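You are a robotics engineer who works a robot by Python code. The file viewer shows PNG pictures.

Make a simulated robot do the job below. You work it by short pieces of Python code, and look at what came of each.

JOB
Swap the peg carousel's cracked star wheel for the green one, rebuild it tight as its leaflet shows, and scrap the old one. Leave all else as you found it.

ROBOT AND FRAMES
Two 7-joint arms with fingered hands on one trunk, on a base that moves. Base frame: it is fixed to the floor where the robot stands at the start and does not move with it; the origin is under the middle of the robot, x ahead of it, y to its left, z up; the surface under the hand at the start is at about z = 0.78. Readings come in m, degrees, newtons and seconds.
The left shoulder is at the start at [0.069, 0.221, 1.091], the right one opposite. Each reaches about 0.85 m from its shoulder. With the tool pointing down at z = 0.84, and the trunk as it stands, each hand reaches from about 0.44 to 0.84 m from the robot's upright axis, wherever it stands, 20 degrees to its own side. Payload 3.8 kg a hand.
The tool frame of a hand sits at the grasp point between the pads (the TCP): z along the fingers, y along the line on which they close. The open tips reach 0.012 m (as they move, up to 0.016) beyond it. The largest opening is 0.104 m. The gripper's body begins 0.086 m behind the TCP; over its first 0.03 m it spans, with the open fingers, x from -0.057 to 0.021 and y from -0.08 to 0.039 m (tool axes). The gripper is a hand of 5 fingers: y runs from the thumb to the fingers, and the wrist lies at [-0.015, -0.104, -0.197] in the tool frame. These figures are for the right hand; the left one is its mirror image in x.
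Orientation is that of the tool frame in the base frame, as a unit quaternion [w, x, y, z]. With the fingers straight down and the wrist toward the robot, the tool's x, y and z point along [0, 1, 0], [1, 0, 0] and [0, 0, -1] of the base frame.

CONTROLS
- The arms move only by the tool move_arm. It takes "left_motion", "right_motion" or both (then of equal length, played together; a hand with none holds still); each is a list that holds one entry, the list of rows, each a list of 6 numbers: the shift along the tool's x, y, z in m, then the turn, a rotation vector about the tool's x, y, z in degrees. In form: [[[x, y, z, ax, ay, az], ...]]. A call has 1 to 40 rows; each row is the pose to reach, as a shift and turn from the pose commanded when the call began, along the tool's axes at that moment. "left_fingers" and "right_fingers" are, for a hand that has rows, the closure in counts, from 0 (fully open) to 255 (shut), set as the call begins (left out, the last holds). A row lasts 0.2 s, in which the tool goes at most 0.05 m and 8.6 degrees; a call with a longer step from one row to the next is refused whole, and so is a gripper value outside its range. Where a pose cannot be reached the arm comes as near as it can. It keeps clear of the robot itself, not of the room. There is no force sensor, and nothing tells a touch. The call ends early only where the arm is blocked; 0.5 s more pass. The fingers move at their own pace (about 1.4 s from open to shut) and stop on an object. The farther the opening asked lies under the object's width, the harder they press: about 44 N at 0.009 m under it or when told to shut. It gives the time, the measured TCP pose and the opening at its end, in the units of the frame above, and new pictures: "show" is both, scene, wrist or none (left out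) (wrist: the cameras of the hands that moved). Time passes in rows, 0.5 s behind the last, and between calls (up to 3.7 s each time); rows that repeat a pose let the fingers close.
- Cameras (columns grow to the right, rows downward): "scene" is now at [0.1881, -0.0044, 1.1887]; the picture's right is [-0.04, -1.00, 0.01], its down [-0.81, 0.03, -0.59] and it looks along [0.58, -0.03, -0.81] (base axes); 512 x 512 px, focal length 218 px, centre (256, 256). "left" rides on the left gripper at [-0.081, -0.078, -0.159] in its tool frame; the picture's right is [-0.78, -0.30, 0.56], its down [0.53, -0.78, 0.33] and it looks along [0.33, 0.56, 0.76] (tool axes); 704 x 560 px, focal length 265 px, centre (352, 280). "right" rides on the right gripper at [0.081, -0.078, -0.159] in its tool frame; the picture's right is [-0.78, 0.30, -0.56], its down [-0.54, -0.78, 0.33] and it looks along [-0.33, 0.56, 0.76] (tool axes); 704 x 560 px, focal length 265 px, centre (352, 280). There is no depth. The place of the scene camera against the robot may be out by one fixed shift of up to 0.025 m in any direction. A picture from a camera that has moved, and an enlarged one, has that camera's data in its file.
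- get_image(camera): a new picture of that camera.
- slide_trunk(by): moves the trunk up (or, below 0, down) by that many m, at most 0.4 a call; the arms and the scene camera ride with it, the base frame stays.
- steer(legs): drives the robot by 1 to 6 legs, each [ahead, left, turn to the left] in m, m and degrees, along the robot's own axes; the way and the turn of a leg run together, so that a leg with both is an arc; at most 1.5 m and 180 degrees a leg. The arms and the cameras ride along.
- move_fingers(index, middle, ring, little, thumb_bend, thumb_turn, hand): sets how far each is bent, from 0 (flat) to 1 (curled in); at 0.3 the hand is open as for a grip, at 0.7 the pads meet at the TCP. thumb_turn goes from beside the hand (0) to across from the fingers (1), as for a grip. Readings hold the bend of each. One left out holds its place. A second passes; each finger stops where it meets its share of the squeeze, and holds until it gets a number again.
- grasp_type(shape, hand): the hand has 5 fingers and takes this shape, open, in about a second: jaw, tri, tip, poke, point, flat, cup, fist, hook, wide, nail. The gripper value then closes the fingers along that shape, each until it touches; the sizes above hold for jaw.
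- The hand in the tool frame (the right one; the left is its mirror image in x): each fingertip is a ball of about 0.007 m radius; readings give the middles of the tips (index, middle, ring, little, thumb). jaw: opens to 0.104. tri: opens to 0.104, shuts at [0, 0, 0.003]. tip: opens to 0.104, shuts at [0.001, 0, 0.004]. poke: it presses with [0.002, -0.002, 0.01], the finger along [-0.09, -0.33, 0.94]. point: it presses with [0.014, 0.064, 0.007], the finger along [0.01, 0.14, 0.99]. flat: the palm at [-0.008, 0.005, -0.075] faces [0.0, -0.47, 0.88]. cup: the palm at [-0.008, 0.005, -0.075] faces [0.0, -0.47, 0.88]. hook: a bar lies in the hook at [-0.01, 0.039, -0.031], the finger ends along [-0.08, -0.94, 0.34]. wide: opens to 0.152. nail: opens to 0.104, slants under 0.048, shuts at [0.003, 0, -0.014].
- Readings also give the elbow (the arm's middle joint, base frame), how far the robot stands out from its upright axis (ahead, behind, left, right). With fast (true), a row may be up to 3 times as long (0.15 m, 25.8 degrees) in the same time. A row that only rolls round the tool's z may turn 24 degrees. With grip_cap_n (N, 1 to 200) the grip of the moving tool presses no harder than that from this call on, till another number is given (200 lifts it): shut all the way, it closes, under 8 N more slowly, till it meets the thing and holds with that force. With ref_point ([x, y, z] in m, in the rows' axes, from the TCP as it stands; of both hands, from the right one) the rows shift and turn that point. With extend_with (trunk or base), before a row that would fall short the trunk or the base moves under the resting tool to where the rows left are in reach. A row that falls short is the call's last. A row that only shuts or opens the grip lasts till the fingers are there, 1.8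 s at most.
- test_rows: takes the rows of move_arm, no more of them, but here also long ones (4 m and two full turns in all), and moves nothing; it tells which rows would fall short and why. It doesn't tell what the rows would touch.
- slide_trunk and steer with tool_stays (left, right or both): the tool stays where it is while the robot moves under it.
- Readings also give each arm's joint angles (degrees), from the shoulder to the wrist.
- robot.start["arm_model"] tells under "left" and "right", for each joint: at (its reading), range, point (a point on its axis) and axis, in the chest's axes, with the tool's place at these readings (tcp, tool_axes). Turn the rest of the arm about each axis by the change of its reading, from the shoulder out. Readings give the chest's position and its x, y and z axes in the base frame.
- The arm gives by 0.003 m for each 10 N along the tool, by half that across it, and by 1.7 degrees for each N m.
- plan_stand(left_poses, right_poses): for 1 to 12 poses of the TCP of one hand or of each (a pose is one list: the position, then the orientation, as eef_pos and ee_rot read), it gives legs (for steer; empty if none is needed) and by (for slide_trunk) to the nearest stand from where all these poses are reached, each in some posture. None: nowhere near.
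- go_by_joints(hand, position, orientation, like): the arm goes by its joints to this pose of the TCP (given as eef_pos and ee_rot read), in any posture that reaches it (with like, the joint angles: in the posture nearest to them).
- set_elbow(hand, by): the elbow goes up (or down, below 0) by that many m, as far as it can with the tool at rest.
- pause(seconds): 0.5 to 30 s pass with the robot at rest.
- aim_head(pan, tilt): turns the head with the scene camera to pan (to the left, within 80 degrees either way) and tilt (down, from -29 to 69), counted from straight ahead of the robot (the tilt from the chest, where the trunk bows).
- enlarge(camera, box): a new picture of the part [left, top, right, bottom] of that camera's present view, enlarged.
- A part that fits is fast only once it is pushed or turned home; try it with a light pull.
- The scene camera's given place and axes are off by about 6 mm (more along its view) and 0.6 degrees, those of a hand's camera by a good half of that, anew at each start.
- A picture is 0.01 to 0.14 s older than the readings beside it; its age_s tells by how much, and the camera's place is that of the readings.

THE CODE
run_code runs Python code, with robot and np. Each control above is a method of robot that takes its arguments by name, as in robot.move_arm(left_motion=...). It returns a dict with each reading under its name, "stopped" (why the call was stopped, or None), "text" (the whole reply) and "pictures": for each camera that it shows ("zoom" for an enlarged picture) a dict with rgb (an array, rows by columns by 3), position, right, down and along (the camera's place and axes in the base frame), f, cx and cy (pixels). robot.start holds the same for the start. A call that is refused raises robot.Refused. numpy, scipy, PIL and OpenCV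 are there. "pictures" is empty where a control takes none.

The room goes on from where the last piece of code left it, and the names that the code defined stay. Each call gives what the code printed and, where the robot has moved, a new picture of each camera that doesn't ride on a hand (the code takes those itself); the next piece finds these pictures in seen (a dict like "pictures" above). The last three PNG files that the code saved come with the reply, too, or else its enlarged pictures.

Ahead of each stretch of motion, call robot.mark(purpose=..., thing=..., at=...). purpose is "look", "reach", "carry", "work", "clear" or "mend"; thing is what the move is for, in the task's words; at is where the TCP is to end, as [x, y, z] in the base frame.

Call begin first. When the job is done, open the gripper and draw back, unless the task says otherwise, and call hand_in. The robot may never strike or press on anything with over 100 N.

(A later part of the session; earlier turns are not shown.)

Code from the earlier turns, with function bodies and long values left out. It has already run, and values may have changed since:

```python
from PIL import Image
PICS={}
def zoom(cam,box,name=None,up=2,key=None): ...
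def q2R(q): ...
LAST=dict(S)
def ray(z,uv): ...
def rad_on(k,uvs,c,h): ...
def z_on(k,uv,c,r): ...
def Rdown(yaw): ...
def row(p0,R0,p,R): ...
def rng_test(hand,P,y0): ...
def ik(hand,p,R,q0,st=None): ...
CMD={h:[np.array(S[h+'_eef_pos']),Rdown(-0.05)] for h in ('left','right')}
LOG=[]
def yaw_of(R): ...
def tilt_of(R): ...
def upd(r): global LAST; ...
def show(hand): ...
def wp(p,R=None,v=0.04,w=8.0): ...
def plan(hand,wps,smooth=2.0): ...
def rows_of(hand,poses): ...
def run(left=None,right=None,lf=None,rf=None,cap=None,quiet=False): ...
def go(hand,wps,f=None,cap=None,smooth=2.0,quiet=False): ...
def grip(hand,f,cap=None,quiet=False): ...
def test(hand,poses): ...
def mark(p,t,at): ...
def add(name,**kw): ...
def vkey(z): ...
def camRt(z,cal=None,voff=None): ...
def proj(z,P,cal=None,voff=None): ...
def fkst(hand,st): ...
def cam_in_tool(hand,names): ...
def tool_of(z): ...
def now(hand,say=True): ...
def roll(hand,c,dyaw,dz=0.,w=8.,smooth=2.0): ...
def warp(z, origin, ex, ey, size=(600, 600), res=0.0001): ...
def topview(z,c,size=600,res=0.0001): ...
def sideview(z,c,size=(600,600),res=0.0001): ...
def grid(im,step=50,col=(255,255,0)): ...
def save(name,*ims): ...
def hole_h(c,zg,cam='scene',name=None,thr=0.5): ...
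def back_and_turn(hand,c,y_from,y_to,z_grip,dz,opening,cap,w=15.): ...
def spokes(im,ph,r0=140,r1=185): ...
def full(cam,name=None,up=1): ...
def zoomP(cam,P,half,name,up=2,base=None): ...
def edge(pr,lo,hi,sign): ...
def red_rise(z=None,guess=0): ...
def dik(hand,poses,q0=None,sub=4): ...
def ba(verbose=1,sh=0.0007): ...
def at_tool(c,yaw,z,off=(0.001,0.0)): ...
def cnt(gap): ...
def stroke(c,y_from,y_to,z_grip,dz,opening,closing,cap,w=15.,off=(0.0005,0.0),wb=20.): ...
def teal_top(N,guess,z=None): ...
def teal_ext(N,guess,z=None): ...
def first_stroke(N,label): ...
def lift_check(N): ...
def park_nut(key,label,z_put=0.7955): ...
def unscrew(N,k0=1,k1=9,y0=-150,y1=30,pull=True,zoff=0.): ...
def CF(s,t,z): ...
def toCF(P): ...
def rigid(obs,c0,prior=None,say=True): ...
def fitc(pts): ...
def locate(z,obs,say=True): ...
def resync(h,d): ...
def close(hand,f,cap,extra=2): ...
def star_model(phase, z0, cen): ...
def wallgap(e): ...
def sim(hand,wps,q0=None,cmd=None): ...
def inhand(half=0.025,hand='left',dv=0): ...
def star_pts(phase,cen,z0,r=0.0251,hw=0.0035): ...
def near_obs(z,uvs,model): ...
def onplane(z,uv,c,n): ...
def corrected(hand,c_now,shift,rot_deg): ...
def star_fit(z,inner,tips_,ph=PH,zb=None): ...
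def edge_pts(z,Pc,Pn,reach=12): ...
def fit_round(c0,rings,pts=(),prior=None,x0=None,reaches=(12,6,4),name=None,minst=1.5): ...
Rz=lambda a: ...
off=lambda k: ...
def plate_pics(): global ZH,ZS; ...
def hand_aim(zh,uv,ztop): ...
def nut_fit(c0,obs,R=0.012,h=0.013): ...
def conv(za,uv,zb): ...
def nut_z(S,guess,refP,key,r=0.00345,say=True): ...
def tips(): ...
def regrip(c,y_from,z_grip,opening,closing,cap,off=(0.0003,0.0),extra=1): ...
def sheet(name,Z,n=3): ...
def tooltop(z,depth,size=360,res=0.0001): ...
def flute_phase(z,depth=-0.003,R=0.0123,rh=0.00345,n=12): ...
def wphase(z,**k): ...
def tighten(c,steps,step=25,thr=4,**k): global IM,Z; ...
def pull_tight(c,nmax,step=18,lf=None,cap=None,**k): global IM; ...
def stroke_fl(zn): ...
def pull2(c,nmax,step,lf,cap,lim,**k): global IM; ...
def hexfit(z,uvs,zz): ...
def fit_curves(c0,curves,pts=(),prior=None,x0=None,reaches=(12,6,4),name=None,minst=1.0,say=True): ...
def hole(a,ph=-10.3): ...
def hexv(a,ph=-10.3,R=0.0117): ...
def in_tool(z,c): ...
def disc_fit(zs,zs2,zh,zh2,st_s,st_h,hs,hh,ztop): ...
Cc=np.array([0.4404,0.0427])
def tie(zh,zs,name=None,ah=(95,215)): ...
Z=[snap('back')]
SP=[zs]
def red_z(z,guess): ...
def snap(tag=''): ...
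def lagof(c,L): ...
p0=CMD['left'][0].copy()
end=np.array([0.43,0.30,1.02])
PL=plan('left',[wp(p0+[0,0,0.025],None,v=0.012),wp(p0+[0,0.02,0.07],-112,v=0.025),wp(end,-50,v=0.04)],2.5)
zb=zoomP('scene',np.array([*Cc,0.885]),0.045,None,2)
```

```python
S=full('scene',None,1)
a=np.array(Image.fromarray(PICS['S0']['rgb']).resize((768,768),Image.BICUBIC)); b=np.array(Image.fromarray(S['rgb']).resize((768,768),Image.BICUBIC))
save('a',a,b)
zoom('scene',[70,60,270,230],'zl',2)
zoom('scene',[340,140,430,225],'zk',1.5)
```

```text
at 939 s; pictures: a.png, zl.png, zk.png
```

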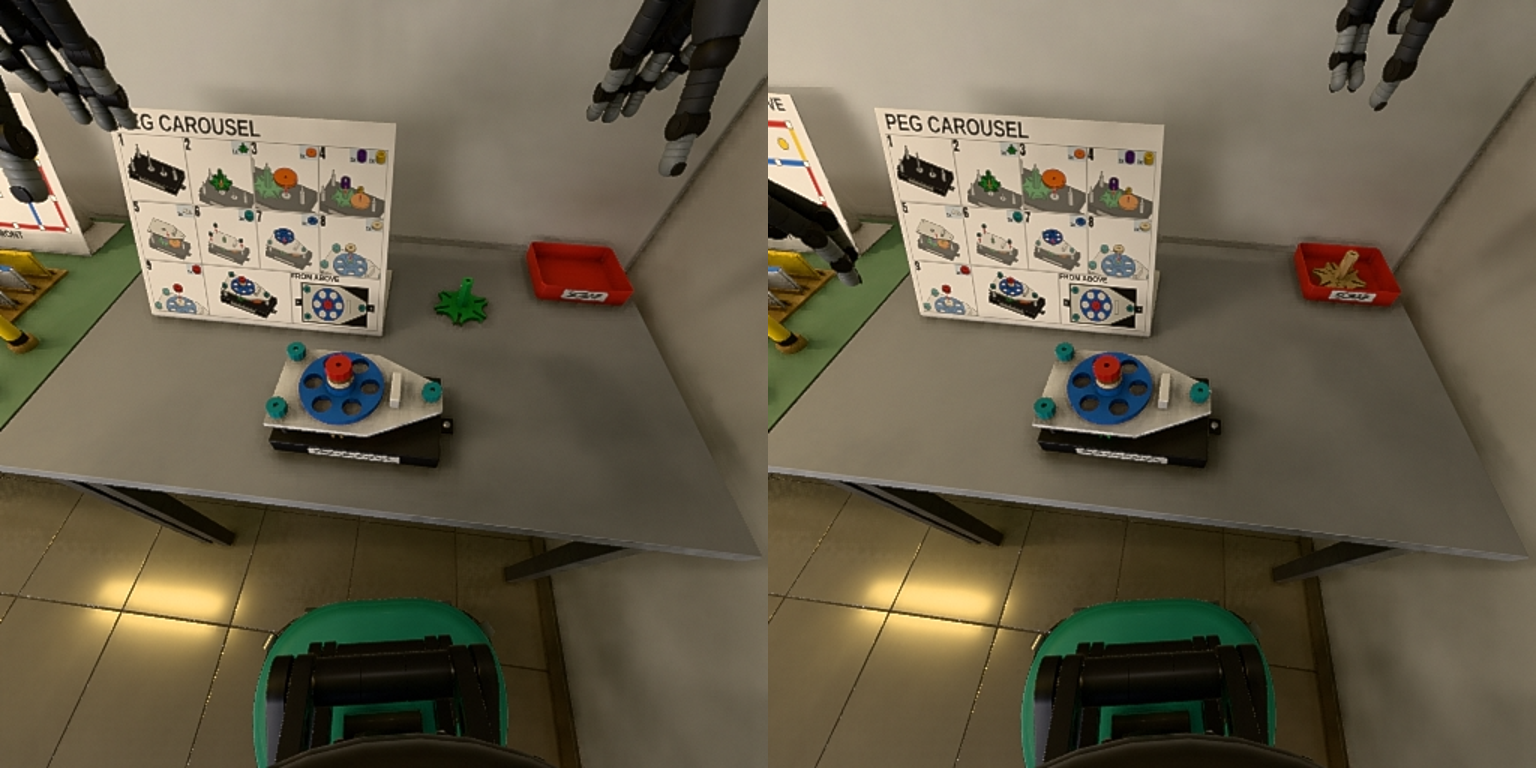

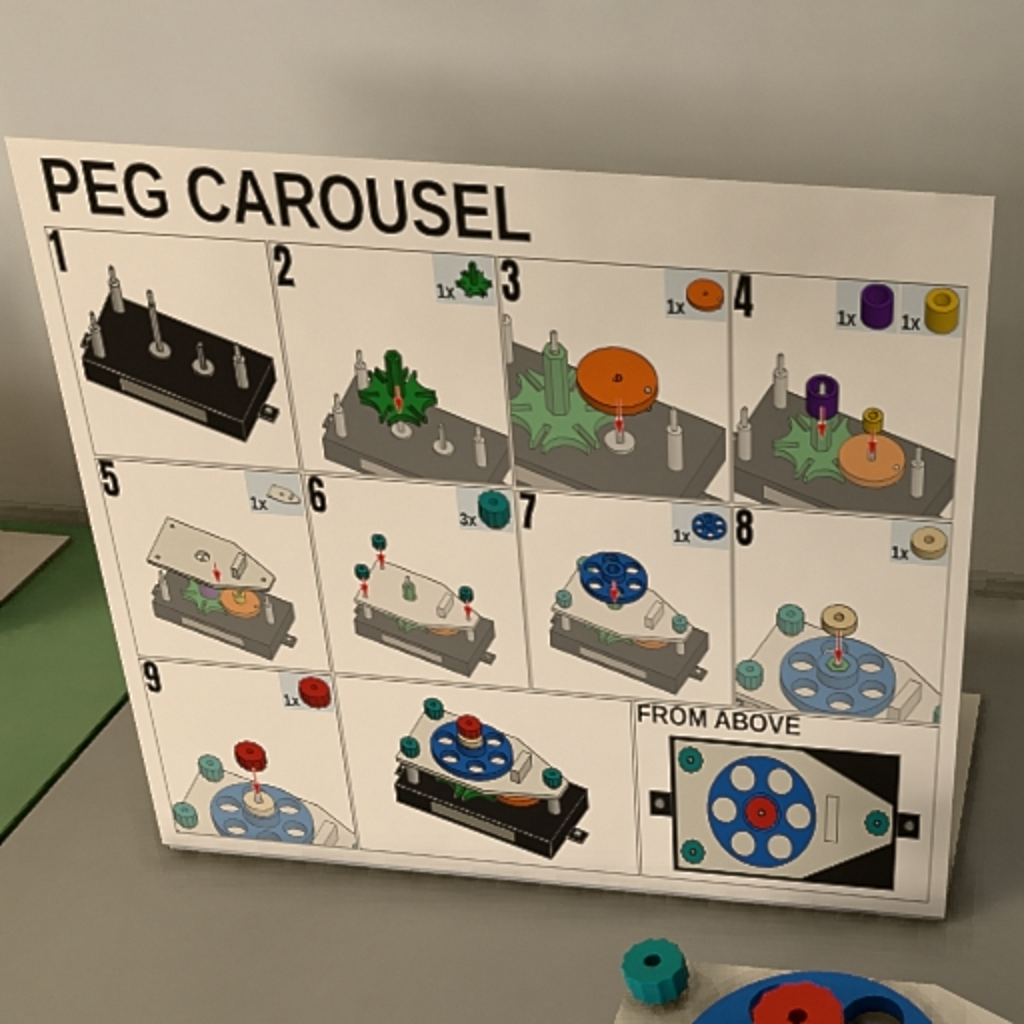

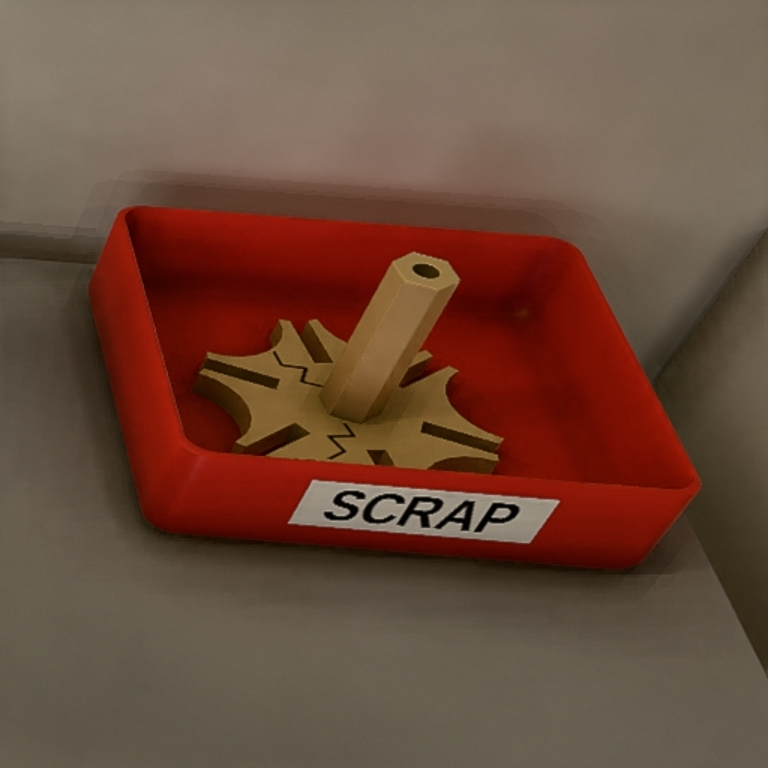

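Request:
hand_in()

```text
Handed in.
```

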